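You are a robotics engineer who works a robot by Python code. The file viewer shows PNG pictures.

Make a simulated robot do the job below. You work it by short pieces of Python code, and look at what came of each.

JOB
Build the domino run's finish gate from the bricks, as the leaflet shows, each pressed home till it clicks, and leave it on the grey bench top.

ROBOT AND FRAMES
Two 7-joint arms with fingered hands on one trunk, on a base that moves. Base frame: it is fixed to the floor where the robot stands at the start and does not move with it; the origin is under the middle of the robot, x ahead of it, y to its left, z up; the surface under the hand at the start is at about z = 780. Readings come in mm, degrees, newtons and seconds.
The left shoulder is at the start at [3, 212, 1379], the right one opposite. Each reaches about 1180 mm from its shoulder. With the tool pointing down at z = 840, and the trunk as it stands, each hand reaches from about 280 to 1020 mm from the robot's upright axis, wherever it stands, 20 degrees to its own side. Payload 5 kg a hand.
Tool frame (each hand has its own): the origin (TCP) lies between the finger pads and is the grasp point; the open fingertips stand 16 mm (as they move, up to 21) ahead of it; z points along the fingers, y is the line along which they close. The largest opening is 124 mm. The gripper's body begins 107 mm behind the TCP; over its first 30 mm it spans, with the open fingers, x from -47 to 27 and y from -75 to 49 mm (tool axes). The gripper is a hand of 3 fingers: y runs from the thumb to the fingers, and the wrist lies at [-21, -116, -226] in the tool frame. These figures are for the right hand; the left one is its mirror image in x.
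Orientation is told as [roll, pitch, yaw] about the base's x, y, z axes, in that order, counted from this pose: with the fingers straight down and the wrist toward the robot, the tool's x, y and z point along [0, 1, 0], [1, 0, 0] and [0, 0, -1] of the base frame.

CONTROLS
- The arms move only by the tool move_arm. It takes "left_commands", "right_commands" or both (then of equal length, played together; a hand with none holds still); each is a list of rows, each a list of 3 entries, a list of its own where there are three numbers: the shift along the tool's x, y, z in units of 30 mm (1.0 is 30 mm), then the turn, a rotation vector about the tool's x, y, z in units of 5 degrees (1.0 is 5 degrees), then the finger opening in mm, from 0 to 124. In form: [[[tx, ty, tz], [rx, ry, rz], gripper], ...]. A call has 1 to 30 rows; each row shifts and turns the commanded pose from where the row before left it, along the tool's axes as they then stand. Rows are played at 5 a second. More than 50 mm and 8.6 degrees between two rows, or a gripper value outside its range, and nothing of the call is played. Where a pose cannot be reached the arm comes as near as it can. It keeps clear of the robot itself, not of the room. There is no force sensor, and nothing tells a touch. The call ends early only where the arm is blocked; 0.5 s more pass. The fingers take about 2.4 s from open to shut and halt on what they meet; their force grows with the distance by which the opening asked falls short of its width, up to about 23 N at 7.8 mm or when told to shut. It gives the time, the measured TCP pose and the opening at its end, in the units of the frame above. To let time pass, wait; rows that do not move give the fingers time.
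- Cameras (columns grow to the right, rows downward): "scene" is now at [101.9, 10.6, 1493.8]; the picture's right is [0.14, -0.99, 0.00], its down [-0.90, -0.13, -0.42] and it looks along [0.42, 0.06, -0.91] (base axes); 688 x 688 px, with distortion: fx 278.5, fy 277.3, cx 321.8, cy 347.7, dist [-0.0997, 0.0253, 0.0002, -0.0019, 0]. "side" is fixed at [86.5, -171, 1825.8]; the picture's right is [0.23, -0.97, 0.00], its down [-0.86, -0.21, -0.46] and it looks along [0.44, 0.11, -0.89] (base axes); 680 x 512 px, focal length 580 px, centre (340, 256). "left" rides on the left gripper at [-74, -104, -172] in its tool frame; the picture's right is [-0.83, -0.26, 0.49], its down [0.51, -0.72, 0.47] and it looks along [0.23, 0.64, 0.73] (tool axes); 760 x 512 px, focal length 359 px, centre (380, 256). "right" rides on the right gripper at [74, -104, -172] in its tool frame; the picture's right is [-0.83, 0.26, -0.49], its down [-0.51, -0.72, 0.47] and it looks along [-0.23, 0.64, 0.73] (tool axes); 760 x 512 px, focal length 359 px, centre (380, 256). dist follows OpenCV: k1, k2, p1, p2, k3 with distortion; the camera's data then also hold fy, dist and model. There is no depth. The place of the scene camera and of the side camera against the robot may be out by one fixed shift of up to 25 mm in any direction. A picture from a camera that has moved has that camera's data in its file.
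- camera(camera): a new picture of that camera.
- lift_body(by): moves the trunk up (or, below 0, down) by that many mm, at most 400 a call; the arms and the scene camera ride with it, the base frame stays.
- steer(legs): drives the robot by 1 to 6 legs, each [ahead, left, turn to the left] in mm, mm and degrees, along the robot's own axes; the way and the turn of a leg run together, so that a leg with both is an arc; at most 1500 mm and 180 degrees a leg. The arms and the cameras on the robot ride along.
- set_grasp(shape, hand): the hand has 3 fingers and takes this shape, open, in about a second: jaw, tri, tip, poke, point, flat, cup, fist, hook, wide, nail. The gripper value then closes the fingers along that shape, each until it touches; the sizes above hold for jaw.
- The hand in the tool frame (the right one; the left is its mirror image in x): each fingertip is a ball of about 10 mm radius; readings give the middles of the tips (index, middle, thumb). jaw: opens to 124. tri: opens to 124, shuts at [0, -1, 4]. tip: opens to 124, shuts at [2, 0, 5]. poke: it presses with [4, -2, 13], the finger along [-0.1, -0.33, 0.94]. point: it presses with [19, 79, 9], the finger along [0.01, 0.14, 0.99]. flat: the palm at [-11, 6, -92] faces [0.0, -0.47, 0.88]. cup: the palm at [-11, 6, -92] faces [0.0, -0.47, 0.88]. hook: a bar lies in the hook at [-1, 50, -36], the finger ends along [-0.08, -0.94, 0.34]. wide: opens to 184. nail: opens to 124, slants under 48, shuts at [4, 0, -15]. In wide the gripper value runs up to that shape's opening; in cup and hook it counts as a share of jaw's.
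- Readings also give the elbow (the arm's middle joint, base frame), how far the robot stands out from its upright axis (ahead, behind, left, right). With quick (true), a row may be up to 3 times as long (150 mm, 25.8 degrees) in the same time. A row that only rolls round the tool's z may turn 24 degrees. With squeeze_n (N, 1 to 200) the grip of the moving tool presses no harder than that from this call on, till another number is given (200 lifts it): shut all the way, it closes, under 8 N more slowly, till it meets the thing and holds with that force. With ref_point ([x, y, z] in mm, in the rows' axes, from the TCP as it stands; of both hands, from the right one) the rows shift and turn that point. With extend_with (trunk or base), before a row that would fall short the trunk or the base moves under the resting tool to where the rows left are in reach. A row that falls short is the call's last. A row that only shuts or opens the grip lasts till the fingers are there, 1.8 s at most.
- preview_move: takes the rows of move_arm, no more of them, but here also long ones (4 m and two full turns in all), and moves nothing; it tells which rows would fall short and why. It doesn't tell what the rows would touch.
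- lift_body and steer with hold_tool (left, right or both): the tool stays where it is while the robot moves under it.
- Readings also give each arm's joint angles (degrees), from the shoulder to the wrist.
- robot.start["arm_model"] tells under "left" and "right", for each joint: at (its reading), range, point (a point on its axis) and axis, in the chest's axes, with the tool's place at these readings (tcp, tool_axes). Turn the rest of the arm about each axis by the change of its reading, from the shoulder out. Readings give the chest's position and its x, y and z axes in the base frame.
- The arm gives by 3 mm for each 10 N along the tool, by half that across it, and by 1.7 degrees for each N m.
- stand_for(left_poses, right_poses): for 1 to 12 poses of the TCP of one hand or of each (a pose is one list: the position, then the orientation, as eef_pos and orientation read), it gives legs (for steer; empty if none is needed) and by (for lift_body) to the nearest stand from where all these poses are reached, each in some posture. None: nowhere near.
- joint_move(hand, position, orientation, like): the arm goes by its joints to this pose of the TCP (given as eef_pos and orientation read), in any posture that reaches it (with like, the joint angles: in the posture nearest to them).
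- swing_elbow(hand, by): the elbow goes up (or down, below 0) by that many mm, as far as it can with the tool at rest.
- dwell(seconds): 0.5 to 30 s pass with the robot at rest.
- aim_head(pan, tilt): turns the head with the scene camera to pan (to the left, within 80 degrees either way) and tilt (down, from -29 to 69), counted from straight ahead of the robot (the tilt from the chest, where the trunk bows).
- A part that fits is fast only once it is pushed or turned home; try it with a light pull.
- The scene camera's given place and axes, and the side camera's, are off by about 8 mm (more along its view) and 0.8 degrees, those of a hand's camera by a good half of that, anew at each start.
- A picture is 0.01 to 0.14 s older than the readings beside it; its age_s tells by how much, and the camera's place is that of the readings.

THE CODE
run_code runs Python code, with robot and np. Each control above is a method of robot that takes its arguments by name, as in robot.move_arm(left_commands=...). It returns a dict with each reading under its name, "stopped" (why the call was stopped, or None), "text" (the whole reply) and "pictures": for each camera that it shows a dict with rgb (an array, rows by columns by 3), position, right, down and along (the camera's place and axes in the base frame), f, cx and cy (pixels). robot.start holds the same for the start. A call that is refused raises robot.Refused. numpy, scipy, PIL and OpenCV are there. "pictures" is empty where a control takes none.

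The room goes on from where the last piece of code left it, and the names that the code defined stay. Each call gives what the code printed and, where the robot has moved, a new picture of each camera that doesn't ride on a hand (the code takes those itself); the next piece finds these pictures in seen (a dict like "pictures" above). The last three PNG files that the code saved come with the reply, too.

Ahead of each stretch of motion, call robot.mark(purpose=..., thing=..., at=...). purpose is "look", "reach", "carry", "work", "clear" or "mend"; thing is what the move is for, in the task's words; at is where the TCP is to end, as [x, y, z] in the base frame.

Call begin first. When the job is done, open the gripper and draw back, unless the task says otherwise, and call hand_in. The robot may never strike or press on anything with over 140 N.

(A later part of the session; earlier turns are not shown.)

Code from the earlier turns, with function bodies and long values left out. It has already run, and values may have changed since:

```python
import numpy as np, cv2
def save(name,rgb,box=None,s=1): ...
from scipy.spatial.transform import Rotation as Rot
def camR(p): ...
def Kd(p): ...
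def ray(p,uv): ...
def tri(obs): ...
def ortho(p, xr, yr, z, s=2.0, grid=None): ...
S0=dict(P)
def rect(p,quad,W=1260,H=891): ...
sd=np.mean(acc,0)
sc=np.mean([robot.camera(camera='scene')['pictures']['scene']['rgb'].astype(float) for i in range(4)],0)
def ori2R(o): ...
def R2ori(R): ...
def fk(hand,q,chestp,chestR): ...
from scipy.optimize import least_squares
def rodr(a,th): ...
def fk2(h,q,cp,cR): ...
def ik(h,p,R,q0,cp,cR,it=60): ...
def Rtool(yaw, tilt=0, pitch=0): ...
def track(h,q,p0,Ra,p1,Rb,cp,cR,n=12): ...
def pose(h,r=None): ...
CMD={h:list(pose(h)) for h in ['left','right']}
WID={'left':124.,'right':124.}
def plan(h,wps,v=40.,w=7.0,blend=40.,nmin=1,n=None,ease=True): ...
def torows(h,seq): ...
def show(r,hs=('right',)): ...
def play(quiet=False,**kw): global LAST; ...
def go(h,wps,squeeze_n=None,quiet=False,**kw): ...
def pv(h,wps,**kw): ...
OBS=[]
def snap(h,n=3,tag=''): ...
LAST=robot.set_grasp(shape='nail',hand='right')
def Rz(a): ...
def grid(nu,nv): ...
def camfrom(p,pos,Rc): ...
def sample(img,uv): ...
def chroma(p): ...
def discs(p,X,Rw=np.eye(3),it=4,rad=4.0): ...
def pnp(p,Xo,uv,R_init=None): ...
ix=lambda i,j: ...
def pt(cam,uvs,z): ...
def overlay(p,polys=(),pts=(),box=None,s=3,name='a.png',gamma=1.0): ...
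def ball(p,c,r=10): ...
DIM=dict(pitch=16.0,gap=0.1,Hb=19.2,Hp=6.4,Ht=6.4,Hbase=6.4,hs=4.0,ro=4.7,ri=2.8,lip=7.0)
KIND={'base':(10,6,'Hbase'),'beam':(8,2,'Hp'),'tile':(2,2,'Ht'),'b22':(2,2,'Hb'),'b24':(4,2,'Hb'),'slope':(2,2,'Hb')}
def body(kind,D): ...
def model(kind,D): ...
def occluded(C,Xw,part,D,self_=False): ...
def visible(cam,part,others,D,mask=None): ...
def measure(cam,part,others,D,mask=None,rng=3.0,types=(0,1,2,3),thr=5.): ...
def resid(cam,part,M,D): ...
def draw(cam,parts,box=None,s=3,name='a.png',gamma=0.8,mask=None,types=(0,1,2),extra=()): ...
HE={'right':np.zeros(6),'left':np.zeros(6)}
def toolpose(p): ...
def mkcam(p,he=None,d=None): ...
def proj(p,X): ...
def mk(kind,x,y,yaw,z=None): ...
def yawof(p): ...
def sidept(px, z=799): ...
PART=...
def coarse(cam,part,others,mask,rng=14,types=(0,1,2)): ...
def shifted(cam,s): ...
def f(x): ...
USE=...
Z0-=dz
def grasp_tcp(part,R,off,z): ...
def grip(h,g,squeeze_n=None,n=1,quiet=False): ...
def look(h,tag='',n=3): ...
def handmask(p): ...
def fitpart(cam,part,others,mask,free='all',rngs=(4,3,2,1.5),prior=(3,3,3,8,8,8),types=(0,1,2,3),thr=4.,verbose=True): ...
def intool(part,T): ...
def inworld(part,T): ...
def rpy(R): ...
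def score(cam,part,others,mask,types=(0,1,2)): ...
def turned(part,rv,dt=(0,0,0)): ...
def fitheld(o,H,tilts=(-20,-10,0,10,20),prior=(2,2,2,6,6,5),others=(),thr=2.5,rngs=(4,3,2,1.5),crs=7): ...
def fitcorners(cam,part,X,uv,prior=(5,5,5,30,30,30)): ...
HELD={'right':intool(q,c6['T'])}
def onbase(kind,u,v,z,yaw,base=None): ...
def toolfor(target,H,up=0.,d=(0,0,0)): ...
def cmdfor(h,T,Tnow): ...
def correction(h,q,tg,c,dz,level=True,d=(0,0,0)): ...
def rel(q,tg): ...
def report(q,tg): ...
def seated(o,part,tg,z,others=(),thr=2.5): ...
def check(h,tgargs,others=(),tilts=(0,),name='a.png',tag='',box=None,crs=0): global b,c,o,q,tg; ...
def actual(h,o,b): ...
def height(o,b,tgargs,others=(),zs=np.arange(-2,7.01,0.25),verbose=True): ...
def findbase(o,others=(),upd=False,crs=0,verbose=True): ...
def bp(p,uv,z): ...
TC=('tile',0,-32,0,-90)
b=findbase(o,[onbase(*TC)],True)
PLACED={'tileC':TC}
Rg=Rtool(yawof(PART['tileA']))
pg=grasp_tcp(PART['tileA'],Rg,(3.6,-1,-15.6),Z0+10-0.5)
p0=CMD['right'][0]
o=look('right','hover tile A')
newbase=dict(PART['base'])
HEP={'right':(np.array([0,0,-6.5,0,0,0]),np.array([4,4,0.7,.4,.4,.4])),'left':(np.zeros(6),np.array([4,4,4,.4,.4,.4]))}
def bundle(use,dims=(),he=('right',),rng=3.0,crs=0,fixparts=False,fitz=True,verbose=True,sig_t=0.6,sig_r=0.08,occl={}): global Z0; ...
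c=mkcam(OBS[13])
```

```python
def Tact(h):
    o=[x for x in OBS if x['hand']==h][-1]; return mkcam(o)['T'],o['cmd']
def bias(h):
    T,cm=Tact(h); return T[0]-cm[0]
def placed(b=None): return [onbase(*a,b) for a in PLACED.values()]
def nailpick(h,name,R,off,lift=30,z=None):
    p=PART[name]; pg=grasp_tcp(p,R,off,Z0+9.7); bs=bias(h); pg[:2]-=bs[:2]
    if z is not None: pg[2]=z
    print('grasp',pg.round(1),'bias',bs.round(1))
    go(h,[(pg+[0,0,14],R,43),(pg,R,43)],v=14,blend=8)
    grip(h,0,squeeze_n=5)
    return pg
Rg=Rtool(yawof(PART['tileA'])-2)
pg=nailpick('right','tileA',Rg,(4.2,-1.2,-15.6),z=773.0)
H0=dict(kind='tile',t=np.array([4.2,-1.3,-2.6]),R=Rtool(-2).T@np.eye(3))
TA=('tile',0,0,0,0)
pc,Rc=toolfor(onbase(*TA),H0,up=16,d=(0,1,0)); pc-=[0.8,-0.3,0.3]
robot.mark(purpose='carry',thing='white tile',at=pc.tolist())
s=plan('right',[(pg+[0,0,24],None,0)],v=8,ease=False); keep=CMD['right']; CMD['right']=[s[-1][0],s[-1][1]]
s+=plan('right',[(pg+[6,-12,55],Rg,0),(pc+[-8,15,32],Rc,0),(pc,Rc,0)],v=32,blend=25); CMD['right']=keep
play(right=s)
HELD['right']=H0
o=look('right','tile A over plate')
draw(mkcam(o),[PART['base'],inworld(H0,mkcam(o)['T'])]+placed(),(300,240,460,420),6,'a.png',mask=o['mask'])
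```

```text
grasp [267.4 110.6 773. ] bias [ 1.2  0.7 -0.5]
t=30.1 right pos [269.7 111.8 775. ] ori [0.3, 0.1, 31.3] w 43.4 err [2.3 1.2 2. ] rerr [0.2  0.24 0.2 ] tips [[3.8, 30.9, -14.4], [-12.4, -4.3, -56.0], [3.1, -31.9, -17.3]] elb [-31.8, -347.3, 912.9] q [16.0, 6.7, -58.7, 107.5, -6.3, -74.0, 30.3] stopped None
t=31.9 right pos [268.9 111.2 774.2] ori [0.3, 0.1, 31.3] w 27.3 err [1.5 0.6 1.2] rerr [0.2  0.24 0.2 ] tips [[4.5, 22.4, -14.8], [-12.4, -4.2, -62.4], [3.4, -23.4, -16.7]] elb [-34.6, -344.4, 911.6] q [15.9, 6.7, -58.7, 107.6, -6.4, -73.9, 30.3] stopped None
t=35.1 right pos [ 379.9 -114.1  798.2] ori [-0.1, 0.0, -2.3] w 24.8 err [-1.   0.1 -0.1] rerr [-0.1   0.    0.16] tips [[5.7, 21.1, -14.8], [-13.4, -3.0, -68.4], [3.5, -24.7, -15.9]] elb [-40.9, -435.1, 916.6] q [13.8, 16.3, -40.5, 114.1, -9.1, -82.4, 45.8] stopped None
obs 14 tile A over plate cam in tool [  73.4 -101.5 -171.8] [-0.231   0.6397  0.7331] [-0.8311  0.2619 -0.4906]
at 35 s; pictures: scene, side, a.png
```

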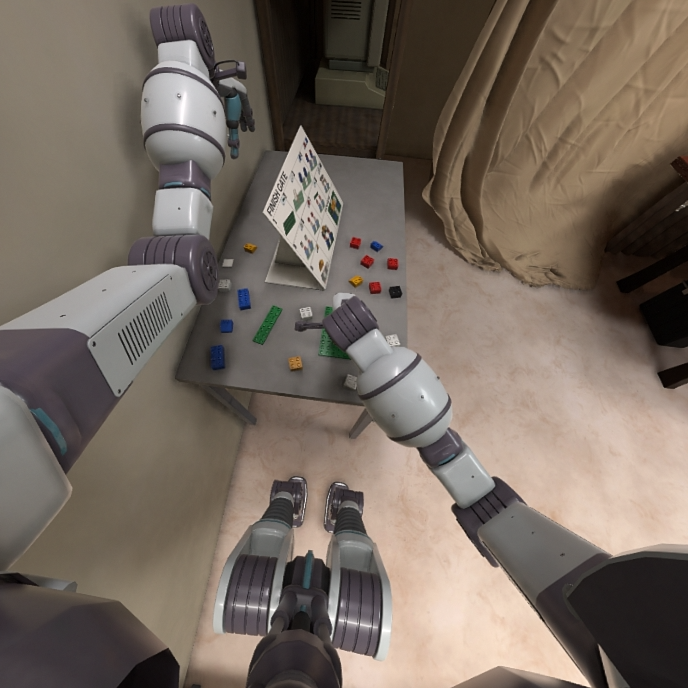

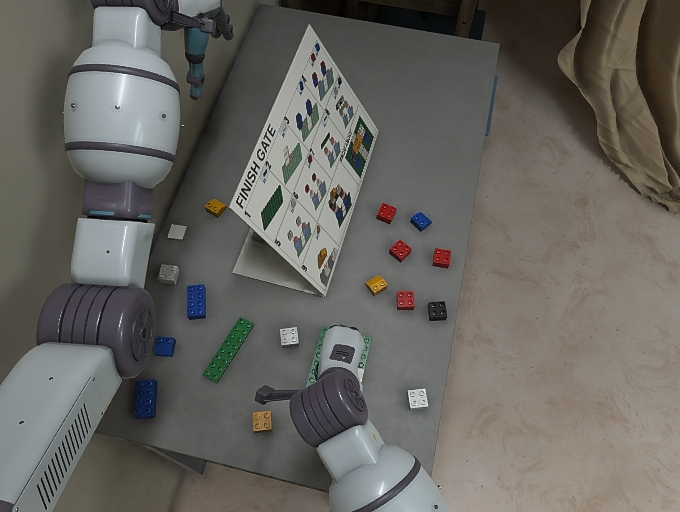

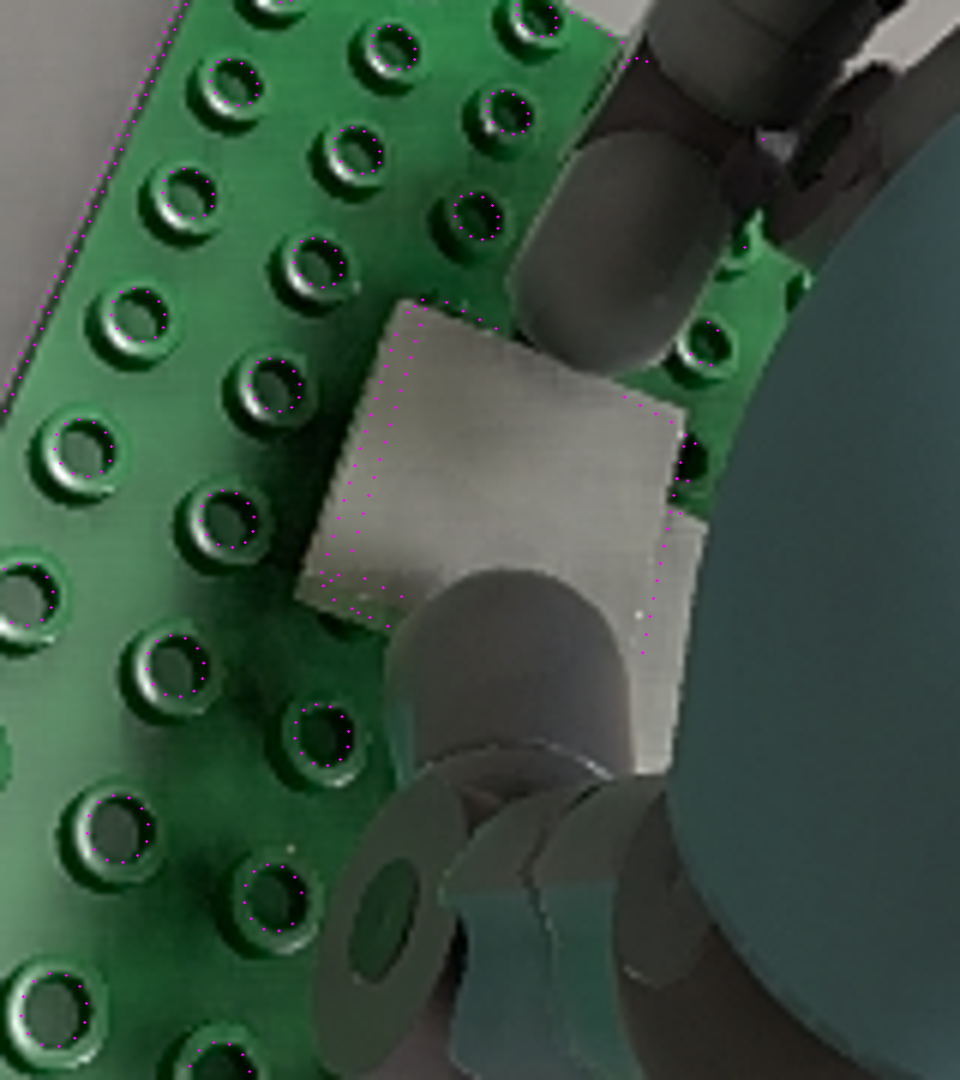

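```python
def fitpart(cam,part,others,mask,rngs=(4,3,2,1.5),prior=(3,3,3,8,8,8),types=(0,1,2,3),thr=4.,verbose=True,extra=None):
    t0,Ra=part['t'].copy(),part['R'].copy(); mid=np.array([0,0,DIM[KIND[part['kind']][2]]/2]); x=np.zeros(6); prior=np.array(prior,float)
    def at(x):
        R=Rot.from_rotvec(np.radians(x[3:])).as_matrix()@Ra; return dict(kind=part['kind'],R=R,t=t0+Ra@mid+x[:3]-R@mid)
    others=[q for q in others if q is not part]
    for rg in rngs:
        M=measure(cam,at(x),others,DIM,mask,rg,types,thr)
        if M is None: print('nothing seen'); return at(x)
        def f(x):
            q=at(x); e=resid(cam,q,M,DIM); sc=max(0.4,rg/4); return np.r_[np.sign(e)*np.sqrt(np.log1p((e/sc)**2))*M['w'],x/prior,extra(q) if extra else []]
        s=least_squares(f,x); x=s.x
    q=at(x); e=resid(cam,q,M,DIM)
    if verbose: print('fit',part['kind'],'n',len(e),'med',np.median(np.abs(e)).round(2),'dx',x.round(2),'sd',np.sqrt(np.diag(np.linalg.inv(s.jac.T@s.jac))).round(2))
    return q
def pinch(o,T,sd=0.35,off=0.2,jaw=False):
    tp=o['tips']; f_=0.5*(tp[0]+tp[1]) if jaw else tp[0]; m=T[0]+T[1]@(0.5*(f_+tp[2])); ax=T[1][:,1]
    def ex(q):
        j=np.argmax(np.abs(ax@q['R'])); n=q['R'][:,j]*np.sign(ax@q['R'][:,j])
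        return [((q['t']-m)@n-off)/sd]
    return ex
def fitheld(o,H,tilts=(0,),yaws=(0,),prior=(2,2,2,5,5,4),others=(),thr=2.5,rngs=(3,2,1.5),crs=0,jaw=False,psd=0.35,verbose=True):
    c=mkcam(o); T=c['T']; q0=inworld(H,T); out=[]; ex=pinch(o,T,psd,jaw=jaw); others=list(others)
    for a in tilts:
      for y in yaws:
        q=turned(turned(q0,T[1][:,1]*a),T[1][:,2]*y)
        s=coarse(c,q,others,o['mask'],crs) if crs else None
        if s is not None:
            u=proj(c,q['t'])+s; v=np.r_[(u-[c['cx'],c['cy']])/c['f'],1]@np.array([c['right'],c['down'],c['along']]); ax=T[1][:,1]
            q['t']=c['position']+v*((q['t']-c['position'])@ax)/(v@ax)
        q=fitpart(c,q,others,o['mask'],rngs=rngs,prior=prior,thr=thr,verbose=False,extra=ex); out.append((score(c,q,others,o['mask']),(a,y),q))
    out.sort(key=lambda x:-x[0])
    if verbose:
        for sc,a,q in out[:4]: print(' start',a,'score',round(sc,3),'in tool',intool(q,T)['t'].round(1),'rpy',rpy(q['R']),'pinch',round(ex(q)[0]*psd,2))
    q=fitpart(c,out[0][2],others,o['mask'],rngs=(1.5,),prior=prior,thr=thr,extra=ex,verbose=verbose)
    return intool(q,T),q,c
Hn,q,c=fitheld(o,H0,tilts=(-30,-25,-20,-15,-10,-5,0,5,10,15,20,25,30),yaws=(-3,0,3),crs=7,rngs=(2,1.5))
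b=findbase(o,[q]+placed(),True); tg=onbase(*TA,b); report(q,tg)
draw(c,[b,q]+placed(b),(335,275,435,385),10,'a.png',mask=o['mask'])
```

```text
start (0, 3) score 0.858 in tool [ 5.2 -1.4 -2.8] rpy [-15.11  -2.1   -1.83] pinch -0.3
 start (-5, 3) score 0.85 in tool [ 5.3 -1.4 -2.8] rpy [-15.11  -2.05  -1.64] pinch -0.27
 start (5, 3) score 0.799 in tool [ 5.  -0.8 -2. ] rpy [-14.96  -3.88  -1.41] pinch -0.13
 start (-20, 3) score 0.777 in tool [ 5.2 -1.4 -3.5] rpy [-17.69  -1.62  -1.49] pinch -0.18
fit tile n 66 med 0.15 dx [ 0.08  0.07  0.37 -2.04 -0.13  0.34] sd [0.3  0.19 0.51 0.99 0.98 0.35]
fit base n 1018 med 0.17 dx [ 0.08 -0.43  0.2  -0.06 -0.09  0.03] sd [0.03 0.03 0.07 0.09 0.05 0.02]
OFFSET (base axes) [-0.77  2.48 15.8 ] turn [-17.11  -2.08  -1.04]
at 35 s; pictures: a.png
```

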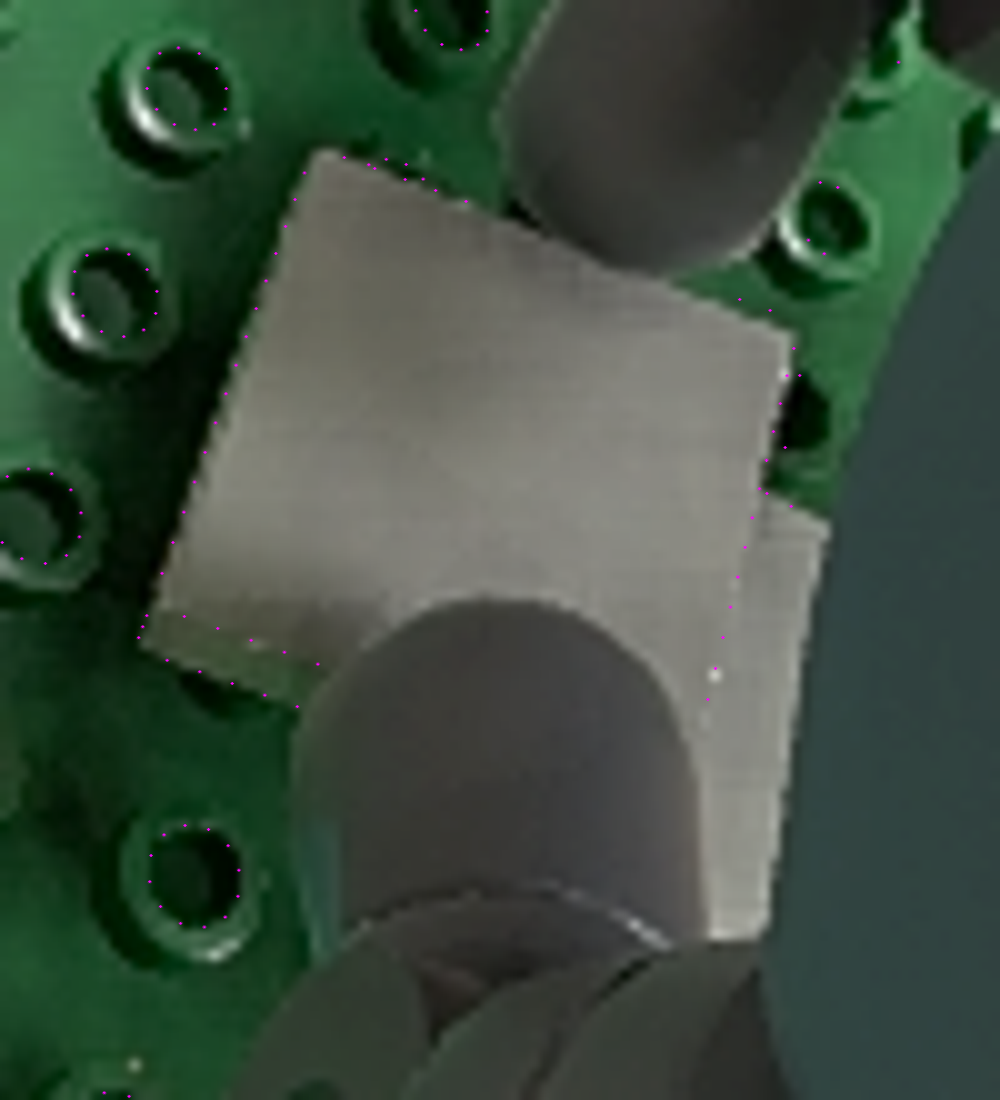

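```python
HELD['right']=Hn
qq=turned(q,(1.0,1.5,0))   # take the fitted tilt a little short
p1,R1=correction('right',qq,tg,c,8,d=(0,0.5,0))
robot.mark(purpose='carry',thing='white tile',at=p1.tolist())
go('right',[(p1,R1,0)],v=4,w=5)
def check(h,tgargs,tilts=(0,),yaws=(0,),name='a.png',tag='',box=None,crs=0,jaw=False,s=7,bcrs=0):
    global b,q,c,o,tg
    o=look(h,tag); 
    Hn,q,c=fitheld(o,HELD[h],tilts=tilts,yaws=yaws,crs=crs,rngs=(3,2,1.5),jaw=jaw)
    b=findbase(o,[q]+placed(),True,crs=bcrs)
    tg=onbase(*tgargs,b); report(q,tg); HELD[h]=Hn
    if box is None:
        u=proj(c,q['t']); r_=62 if q['kind'] in('tile','b22','slope') else 95; box=(u[0]-r_,u[1]-r_-10,u[0]+r_,u[1]+r_); s=880/(2*r_)
    draw(c,[b,q]+placed(b),box,s,name,mask=o['mask'])
check('right',TA,tilts=(-6,-3,0,3,6),crs=3)
```

```text
t=36.5 right pos [ 383.9 -115.7  789.1] ori [15.9, 0.8, -1.5] w 24.8 err [ 2.1 -0.5 -0.1] rerr [-0.22 -0.12 -0.31] tips [[5.7, 21.1, -14.8], [-13.4, -3.0, -68.4], [3.5, -24.7, -15.9]] elb [-72.4, -464.9, 927.2] q [9.6, 20.1, -34.0, 114.3, 4.8, -67.9, 47.7] stopped None
obs 15  cam in tool [  74.  -104.4 -172.7] [-0.2286  0.6416  0.7321] [-0.8317  0.2622 -0.4895]
 start (0, 0) score 0.892 in tool [ 4.5 -0.6 -1.3] rpy [ 0.89 -4.26 -1.37] pinch -0.24
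 start (3, 0) score 0.884 in tool [ 4.5 -0.7 -1.3] rpy [ 1.1  -4.23 -1.36] pinch -0.26
 start (6, 0) score 0.884 in tool [ 4.5 -0.6 -1.3] rpy [ 1.23 -4.29 -1.37] pinch -0.24
 start (-6, 0) score 0.863 in tool [ 4.6 -0.8 -1.4] rpy [ 1.93 -4.13 -1.17] pinch -0.32
fit tile n 63 med 0.16 dx [ 0.16 -0.02 -0.27 -0.02 -0.27 -0.01] sd [0.31 0.07 0.51 0.91 0.76 0.27]
fit base n 909 med 0.24 dx [ 0.54  0.2   0.7  -0.04 -0.16  0.01] sd [0.03 0.02 0.08 0.12 0.06 0.02]
OFFSET (base axes) [ 2.19 -0.22  5.76] turn [ 0.88 -4.38 -0.95]
at 37 s; pictures: scene, side, a.png
```

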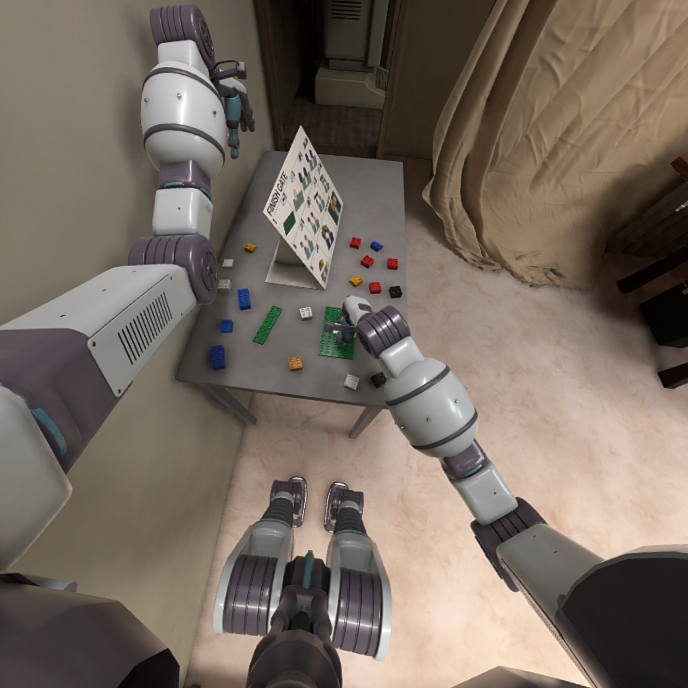

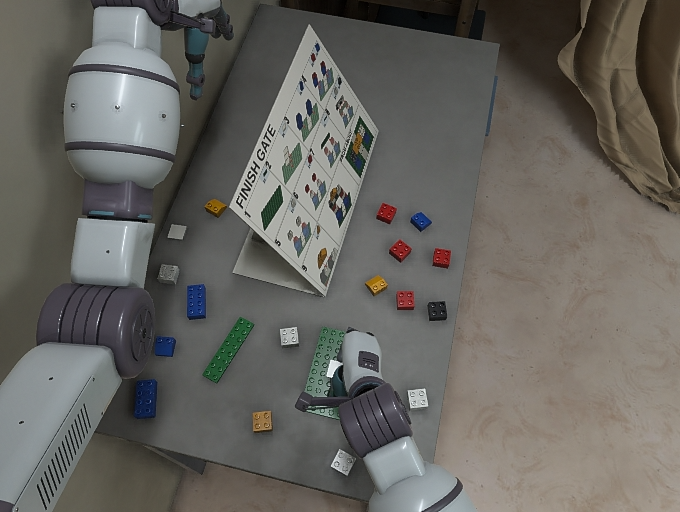

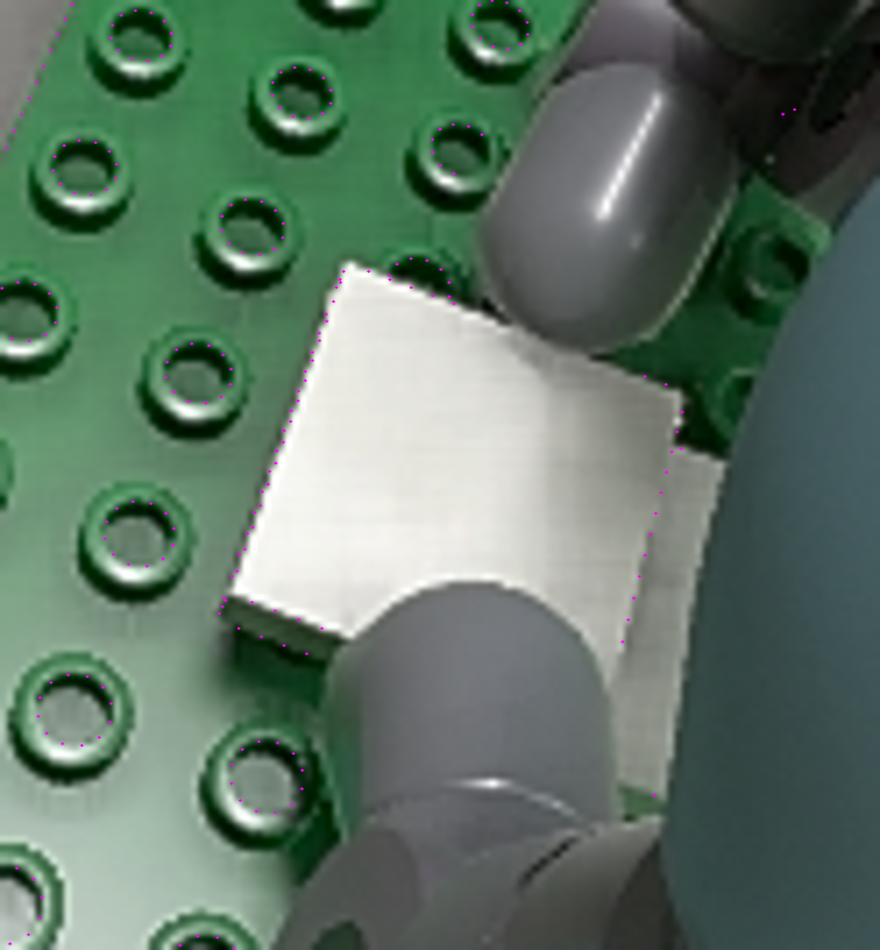

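```python
def nudge(h,dxy,dyaw,steps,g=0,about=None,**kw):
    """shift/turn the held part, then go down by the listed depths"""
    p0,R0_=CMD[h]; dR=Rz(dyaw); about=p0 if about is None else about
    p1=about+dR@(p0-about)+np.r_[dxy,0]; R1=dR@R0_
    return play(**{h:[(p1-[0,0,d],R1,g) for d in steps]},**kw)
robot.mark(purpose='work',thing='white tile: seat it on its studs',at=(CMD['right'][0]-[1.6,0,5.5]).tolist())
nudge('right',(-1.9,0.3),1.0,(0.5,1.5,3.0,4.5,5.5),about=q['t'])
check('right',TA,tilts=(-3,0,3),crs=3)
```

```text
t=38.0 right pos [ 382.  -114.9  785.5] ori [16.1, 0.9, -0.5] w 24.9 err [ 2.  -0.   1.8] rerr [-0.02 -0.02 -0.31] tips [[5.7, 21.1, -14.8], [-13.4, -3.0, -68.4], [3.5, -24.7, -15.9]] elb [-74.8, -469.2, 923.1] q [9.5, 20.3, -34.3, 114.1, 5.3, -67.1, 47.1] stopped None
obs 16  cam in tool [  75.3 -104.6 -172.1] [-0.233   0.6415  0.7309] [-0.8297  0.2609 -0.4936]
 start (-3, 0) score 0.854 in tool [ 4.6 -1.  -2.6] rpy [ 1.42 -2.17 -0.29] pinch -0.07
 start (3, 0) score 0.817 in tool [ 4.4 -0.9 -2.5] rpy [ 0.52 -2.18 -0.51] pinch 0.03
 start (0, 0) score 0.815 in tool [ 4.3 -0.8 -2.3] rpy [ 0.37 -2.21 -0.51] pinch 0.1
fit tile n 64 med 0.15 dx [ 0.14 -0.1  -0.24 -1.04  0.07 -0.25] sd [0.28 0.06 0.47 0.76 0.67 0.24]
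fit base n 902 med 0.23 dx [-0.15  0.74  0.39  0.01  0.01  0.11] sd [0.03 0.02 0.08 0.12 0.06 0.02]
OFFSET (base axes) [-0.14 -0.1   3.67] turn [ 0.37 -2.12 -0.19]
at 38 s; pictures: scene, side, a.png
```

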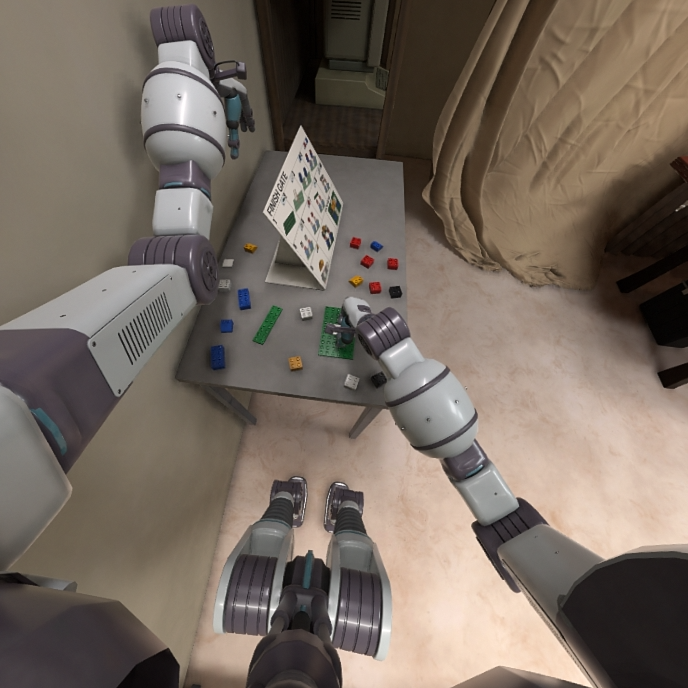

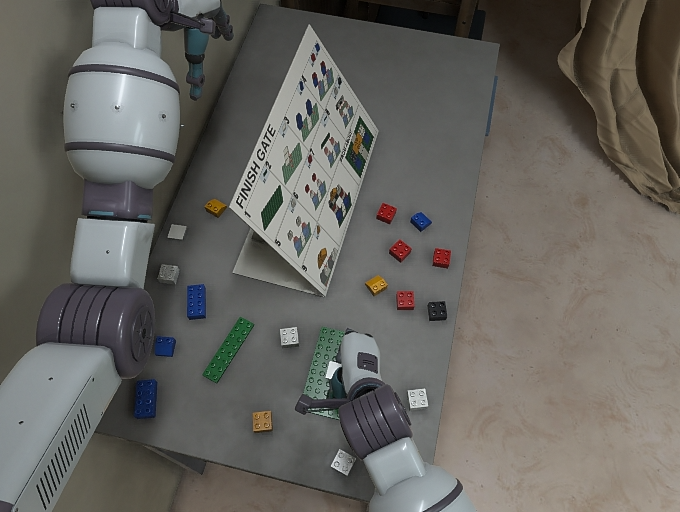

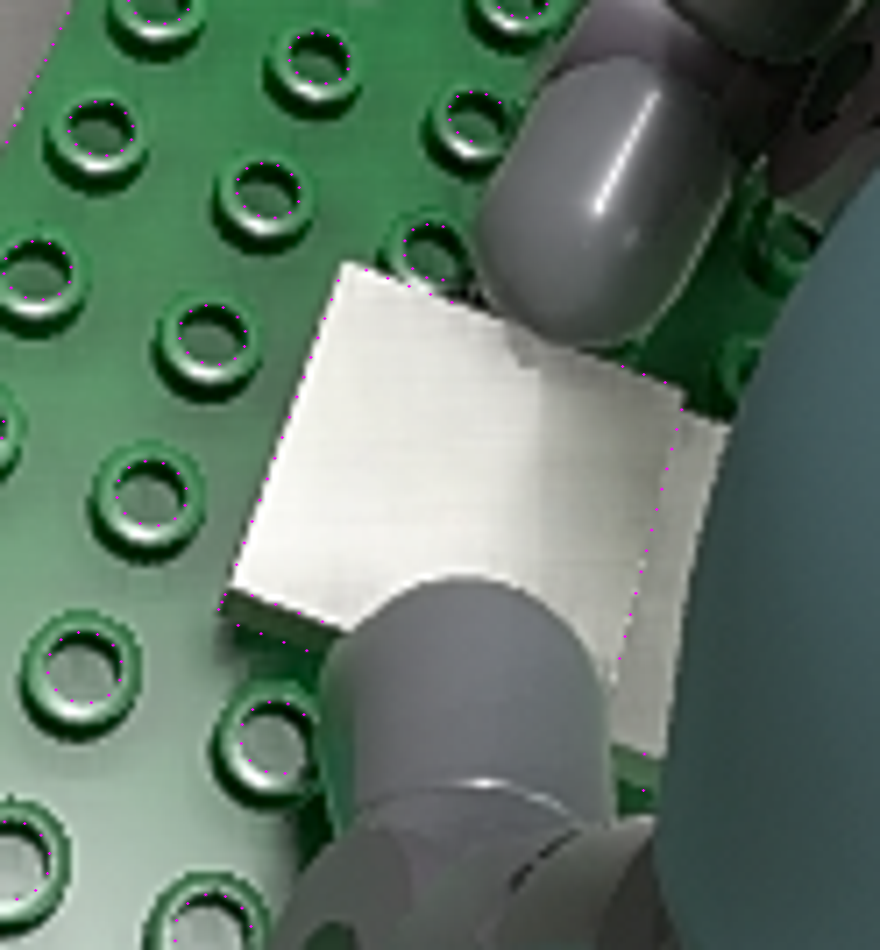

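```python
SG={'right':1,'left':-1}
def tips_on(h,pt,R,tipc=(5.0,-2.0,-16.3)):
    return np.array(pt,float)+[0,0,10]-R@(np.array(tipc)*[SG[h],1,1])
def release_press(h,top,Rp,over=11.,gopen=34,clear=7.,bs=(1.0,0,0)):
    p0,R1=CMD[h]; ph=tips_on(h,top,Rp)-np.array(bs); up=ph+[0,0,3.3+clear]
    s=[(p0+[0,0,1.5],R1,gopen-1),(p0+[0,0,5],R1,gopen)]
    rv=Rot.from_matrix(Rp@R1.T).as_rotvec(); a=p0+[0,0,10]
    for f_,g in [(0.15,gopen),(0.45,22),(0.75,10),(1,0)]: s.append((a+(up-a)*f_,Rot.from_rotvec(rv*f_).as_matrix()@R1,g))
    for z in [clear+1.5,4,0,-0.4*over,-0.75*over,-over,-over]: s.append((ph+[0,0,z],Rp,0))
    robot.mark(purpose='work',thing='press it home',at=ph.tolist())
    play(**{h:s},squeeze_n=20); return ph
tg=onbase(*TA)
ph=release_press('right',tg['t']+[0,0,6.4],Rtool(-1,3))
o=look('right','pressed A'); b=findbase(o,[tg]+placed(),True); q=height(o,b,TA,placed(b)); print(mkcam(o)['T'][0]-ph)
draw(mkcam(o),[b,onbase(*TA,b)]+placed(b),(300,240,460,420),6,'a.png',mask=o['mask'])
```

```text
t=41.2 right pos [ 383.9 -114.4  785.4] ori [3.4, -0.3, -1.1] w 0.0 err [ 1.9  0.5 11.4] rerr [ 0.39 -0.31 -0.1 ] tips [[6.9, 7.0, -15.7], [-13.0, -5.4, -55.3], [3.2, -8.7, -16.8]] elb [-49.0, -444.7, 922.0] q [12.9, 17.8, -39.8, 113.0, -6.0, -76.9, 46.6] stopped None
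obs 17 pressed A cam in tool [  73.8 -103.4 -171.9] [-0.2277  0.6431  0.7313] [-0.831   0.263  -0.4902]
fit base n 977 med 0.23 dx [-0.51  0.03  0.25  0.04  0.03  0.09] sd [0.03 0.03 0.07 0.09 0.06 0.02]
height over home 0.0 score 0.66 refined [0.02 0.04 0.04] [-0.39  0.25  0.12]
[2.29654271 0.63333602 0.2744973 ]
at 41 s; pictures: scene, side, a.png
```

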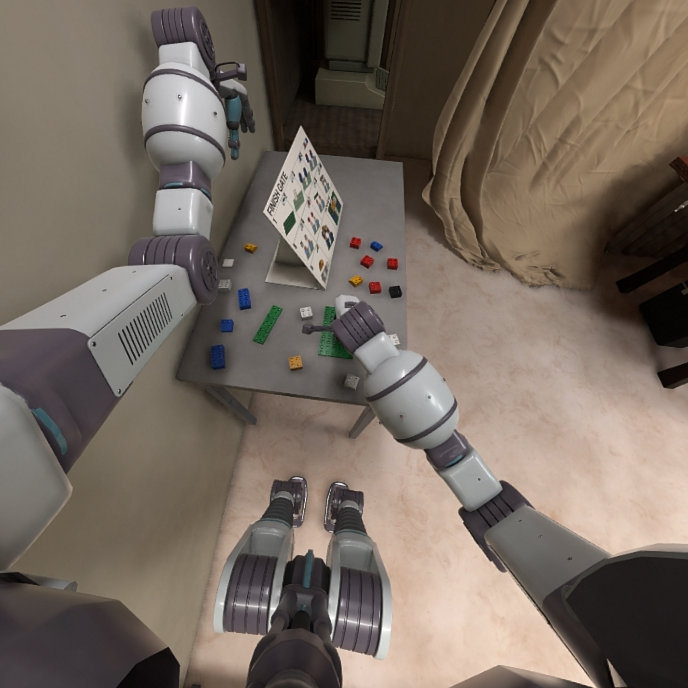

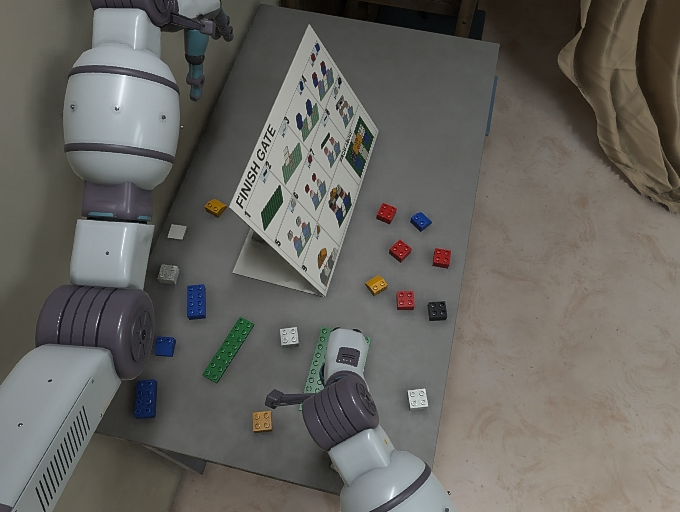

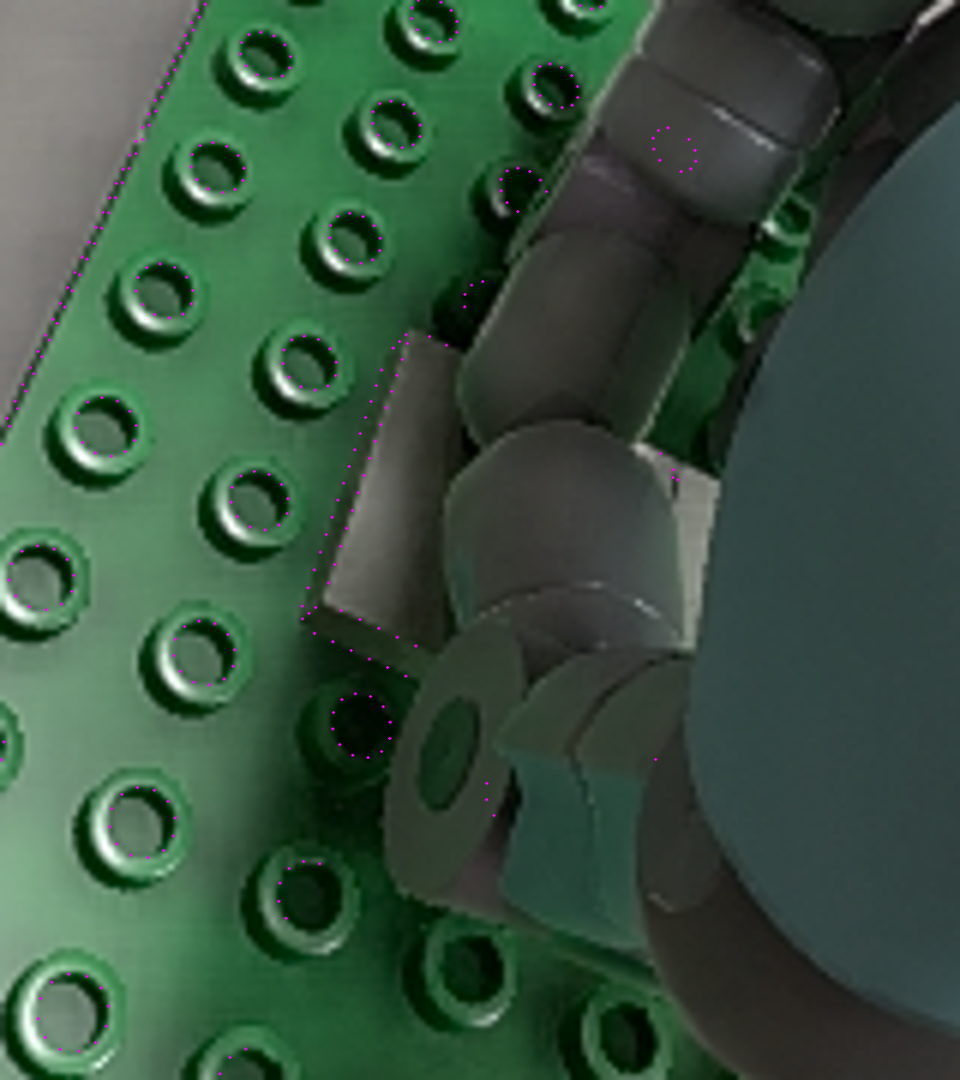

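```python
PLACED['tileA']=TA
def calfixed(p,names,shift):
    p=dict(p); Rc=camR(p); pos=p['position'].copy()
    def cam(x):
        c=dict(p); R=Rc@Rot.from_rotvec(np.radians(x[3:])).as_matrix().T; c['position']=pos+x[:3]; c['right'],c['down'],c['along']=R; return c
    x=np.r_[shift,0,0,0.]
    for it,(crs,rg) in enumerate([(5,1.5),(2,1.5),(0,1.2)]):
        c=cam(x); Ms=[]
        for n in names:
            cc=c
            if crs:
                s=coarse(c,PART[n],[],None,crs,types=(0,1))
                if s is None: continue
                cc=shifted(c,s)
            M=measure(cc,PART[n],[],DIM,None,rg,types=(0,1))
            if M is not None: Ms.append((n,M))
        f=lambda x:np.concatenate([np.arcsinh(resid(cam(x),PART[n],M,DIM)/0.3)*M['w']*0.5 for n,M in Ms]+[x/np.array([20,20,20,1,1,1])])
        x=least_squares(f,x).x
    print(x.round(2),np.median(np.abs(np.concatenate([resid(cam(x),PART[n],M,DIM) for n,M in Ms]))).round(2)); return cam(x),x
names=['base0','tileC','tileA','tileB','w1','w2','w3','k1','k2','r1','r2','r3','r4','B1','B2','beam','s1','s2','y2','or']
sp=dict(S0['side']); sp['rgb']=sd.round().astype(np.uint8)
SIDE,xs=calfixed(sp,names,[12,-17,0])
scp=dict(S0['scene']); scp['rgb']=sc.round().astype(np.uint8) if getattr(sc,'ndim',0)==3 else scp['rgb']
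SCN,xc=calfixed(scp,[n for n in names if n!='tileB'],[26,-16,0])
c2=mkcam(OBS[2]); c1=mkcam(OBS[1]); c3=mkcam(OBS[3])
A=lambda *a:np.array(a,float)
print('BL',tri([(SIDE,A(325,296)),(SCN,A(358,330)),(c2,A(217,338)/1.5)]))
print('BR',tri([(SIDE,A(379,131)),(SCN,A(370,231)),(c1,A(246,180)/1.5),(c2,A(467,114)/1.5)]))
print('TL',tri([(SIDE,A(229,207)),(SCN,A(300,262))])); print('TR',tri([(SIDE,A(309,24)),(SCN,A(332,150))]))
print('foot',bp(SIDE,(233,272),781),bp(c3,(712/1.5,193/1.5),781))
PART['y1']=fitpart(SIDE,mk('slope',660,215,-18),[],None,rngs=(3,2,1.5),prior=(5,5,0.01,0.01,0.01,10),types=(0,1,2)); print(PART['y1']['t'],yawof(PART['y1']))
draw(SIDE,[PART[n] for n in names+['y1','w4']],(120,180,470,490),3.5,'a.png',types=(0,1))
```

```text
[ 12.55 -11.99  -7.7   -0.18   0.05  -0.2 ] 0.17
[ 22.72  -9.77 -19.44  -0.37  -0.64  -0.69] 0.2
BL (array([520.69213409, -56.81194441, 787.66817411]), [0.425996403217343, 0.20288286165691397, 0.4137127639355657])
BR (array([940.44230768, -74.36664613, 782.09215075]), [0.994181665946634, 1.0870648265637743, 1.280895262534352, 0.47611682888385437])
TL (array([ 536.62464392,   99.17410492, 1024.19925977]), [1.9660972744671814, 1.477461633783083])
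TR (array([ 942.96336104,   73.88769969, 1047.14761068]), [0.8236381170041988, 0.5543024019262617])
foot [531.24739343 134.2481336  781.        ] [529.45148611 135.4162828  781.        ]
fit slope n 152 med 0.12 dx [ 3.66 -0.23  0.    0.   -0.   -1.41] sd [0.13 0.15 0.01 0.01 0.01 0.58]
[663.65685564 214.77434729 778.78865696] -19.407470917092407
at 41 s; pictures: a.png
```

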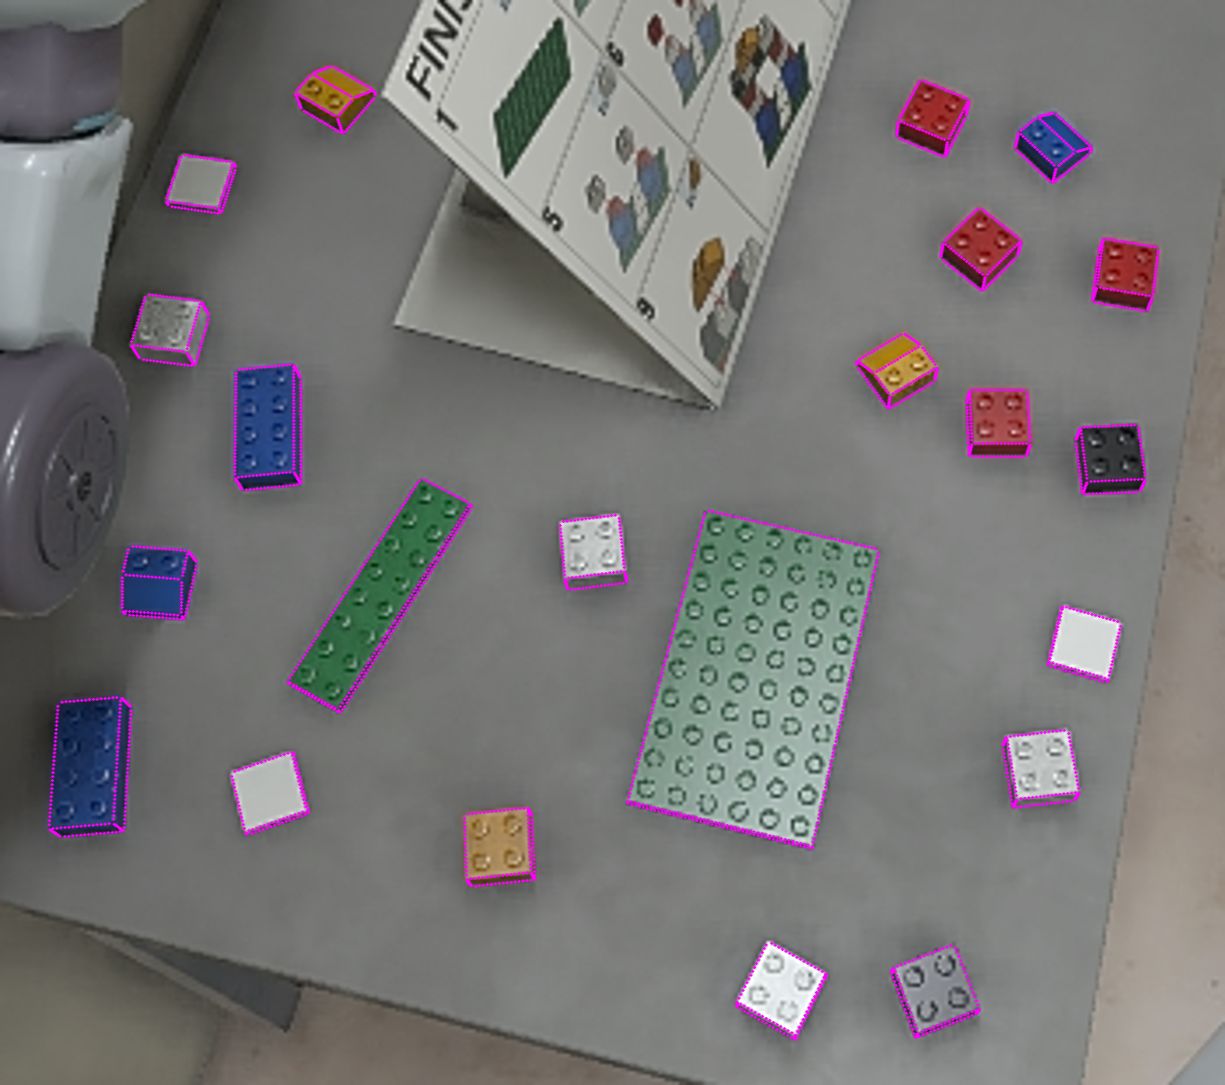

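```python
LF=np.array([[520,-58,783],[940,-75,783],[528,101,1035.]])
def dleaf(X):
    a=LF[1]-LF[0]; b_=LF[2]-LF[0]; b_=b_-a*(a@b_)/(a@a); d=X-LF[0]
    s=np.clip(d@a/(a@a),0,1); t=np.clip(d@b_/(b_@b_),0,1)
    return np.linalg.norm(d-s[:,None]*a-t[:,None]*b_,axis=1)
def spheres(h,pts,p,R):
    sx=np.array([SG[h],1,1.]); L=[]
    for s in np.linspace(0.3,1,5): L.append(('upper',pts[1]+s*(pts[3]-pts[1]),62))
    L.append(('elbow',pts[3],72))
    for s,r_ in [(0.2,50),(0.4,55),(0.55,63),(0.7,58),(0.85,40)]: L.append(('fore',pts[3]+s*(pts[5]-pts[3]),r_))
    L.append(('wrist',pts[5],48))
    for n,x,r_ in [('hand',(-18,-75,-175),38),('hand',(-10,-35,-130),38),('hand',(-5,10,-100),36),('cam',(78,-110,-180),24),('cam',(40,-110,-195),15),('fing',(-3,50,-55),28),('thumb',(2,-58,-45),18),('tip',(2,30,-5),12),('tip',(2,-30,-5),12)]: L.append((n,p+R@(np.array(x)*sx),r_))
    return [l[0] for l in L],np.array([l[1] for l in L]),np.array([l[2] for l in L])
def clearance(h,seq,q=None,verbose=True):
    cp=np.array(LAST['chest position']); cR_=Rot.from_matrix(np.array(LAST['chest axes']).T).as_matrix(); q=np.array(LAST[h+'_joint angles'] if q is None else q,float)
    oh='left' if h=='right' else 'right'; po=fk2(oh,LAST[oh+'_joint angles'],cp,cR_); No,Xo,ro=spheres(oh,po[0],po[2],po[3])
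    best={'wall':(1e9,),'leaf':(1e9,),'other':(1e9,)}; ok=True
    for i,(p,R,g) in enumerate(seq):
        q,o_=ik(h,p,R,q,cp,cR_); ok&=o_; pts=fk2(h,q,cp,cR_)[0]; N,X,r_=spheres(h,pts,p,R)
        dd={'wall':315-X[:,1]-r_,'leaf':dleaf(X)-r_,'other':(np.linalg.norm(X[:,None]-Xo[None],axis=2)-ro[None]).min(1)-r_}
        for k,d in dd.items():
            if d.min()<best[k][0]: best[k]=(round(float(d.min())),N[d.argmin()],i)
    if verbose: print(h,len(seq),'rows, ik',ok,best,'end q',q.round(0),'elbow',pts[3].round(0))
    return q
CMD['left']=[np.array([788.3,212.0,1072.3]),Rtool(0)]
RB=Rtool(6.3,10)
pB=grasp_tcp(PART['tileB'],RB,(-4.2,-1.2,-15.6),Z0+9.7); print(pB)
sL=plan('left',[((600,240,960),Rtool(4,7),124)],v=30)
clearance('left',plan('left',[((600,240,960),Rtool(4,7),124),(pB+[0,-3,50],RB,43),(pB,RB,43)]))
Rs2=Rtool(yawof(PART['s2'])+90); p0=CMD['right'][0]
sR=plan('right',[(np.r_[p0[:2],850],None,0),((560,-200,900),Rtool(25),0),(np.r_[PART['s2']['t'][:2]+[-3,-2],870],Rs2,0)],v=42)
clearance('right',sR)
sL=plan('left',[((600,240,960),Rtool(4,7),124)],n=len(sR))
robot.mark(purpose='reach',thing='white tile by the wall (left hand); blue slope (right hand)',at=pB.tolist())
play(left=sL,right=sR)
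robot.mark(purpose='reach',thing='white tile by the wall',at=pB.tolist())
LAST=robot.set_grasp(shape='nail',hand='left'); WID['left']=124.; show(LAST,['left'])
oL=look('left','way to tile B'); oR=look('right','over s2')
draw(mkcam(oL),[PART[n] for n in ['tileB','w4','y1','B1']],None,1.8,'a.png',mask=oL['mask'])
draw(mkcam(oR),[PART[n] for n in ['s2','r4','r2','r3','y2','r1']],None,1.8,'b.png',mask=oR['mask'])
```

```text
[590.83058367 280.52973233 773.8549678 ]
left 15 rows, ik True {'wall': (8, 'fing', 14), 'leaf': (34, 'cam', 9), 'other': (143, 'elbow', 2)} end q [ 24.   9.   7.  84.  -1. -65.  -5.] elbow [ 44. 182. 939.]
right 13 rows, ik True {'wall': (336, 'cam', 0), 'leaf': (97, 'fing', 0), 'other': (146, 'cam', 1)} end q [ 58.  16. -39.  53.  62. -63. -42.] elbow [ 250. -432. 1108.]
t=44.7 left pos [602.  241.9 960.2] ori [7.2, -0.1, 4.1] w 123.6 err [2.  1.9 0.2] rerr [ 0.21 -0.09  0.1 ] tips [[-9.1, 70.7, 4.7], [15.9, 71.0, 4.8], [-0.1, -72.6, 2.8]] elb [94.9, 231.4, 973.2] q [31.1, 15.5, 0.6, 98.8, 7.0, -86.4, 1.4] stopped None
t=44.7 right pos [ 726.2 -207.1  869.4] ori [0.0, 0.0, 54.2] w 0.0 err [-1.2  1.7 -0.6] rerr [-0.   -0.   -0.16] tips [[7.8, 4.5, -16.2], [-11.8, -3.7, -70.6], [2.3, -9.7, -16.9]] elb [249.3, -430.9, 1103.6] q [56.9, 16.0, -37.4, 54.2, 60.6, -63.5, -41.0] stopped None
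t=45.6 left pos [600.6 240.  961.5] ori [7.2, -0.2, 4.1] w 116.3 err [0.6 0.  1.5] rerr [ 0.21 -0.19  0.1 ] tips [[-1.0, 71.1, 3.1], [12.6, -3.9, -50.8], [-0.1, -72.6, 2.8]] elb [94.9, 231.4, 973.2] q [31.1, 15.5, 0.5, 98.8, 7.0, -86.5, 1.4] stopped None
obs 18 way to tile B cam in tool [ -72.7 -103.1 -170.4] [0.2334 0.6395 0.7325] [-0.83   -0.2614  0.4927]
obs 19 over s2 cam in tool [  73.1 -103.  -172.5] [-0.2298  0.6398  0.7334] [-0.8311  0.263  -0.49  ]
at 46 s; pictures: scene, side, a.png, b.png
```

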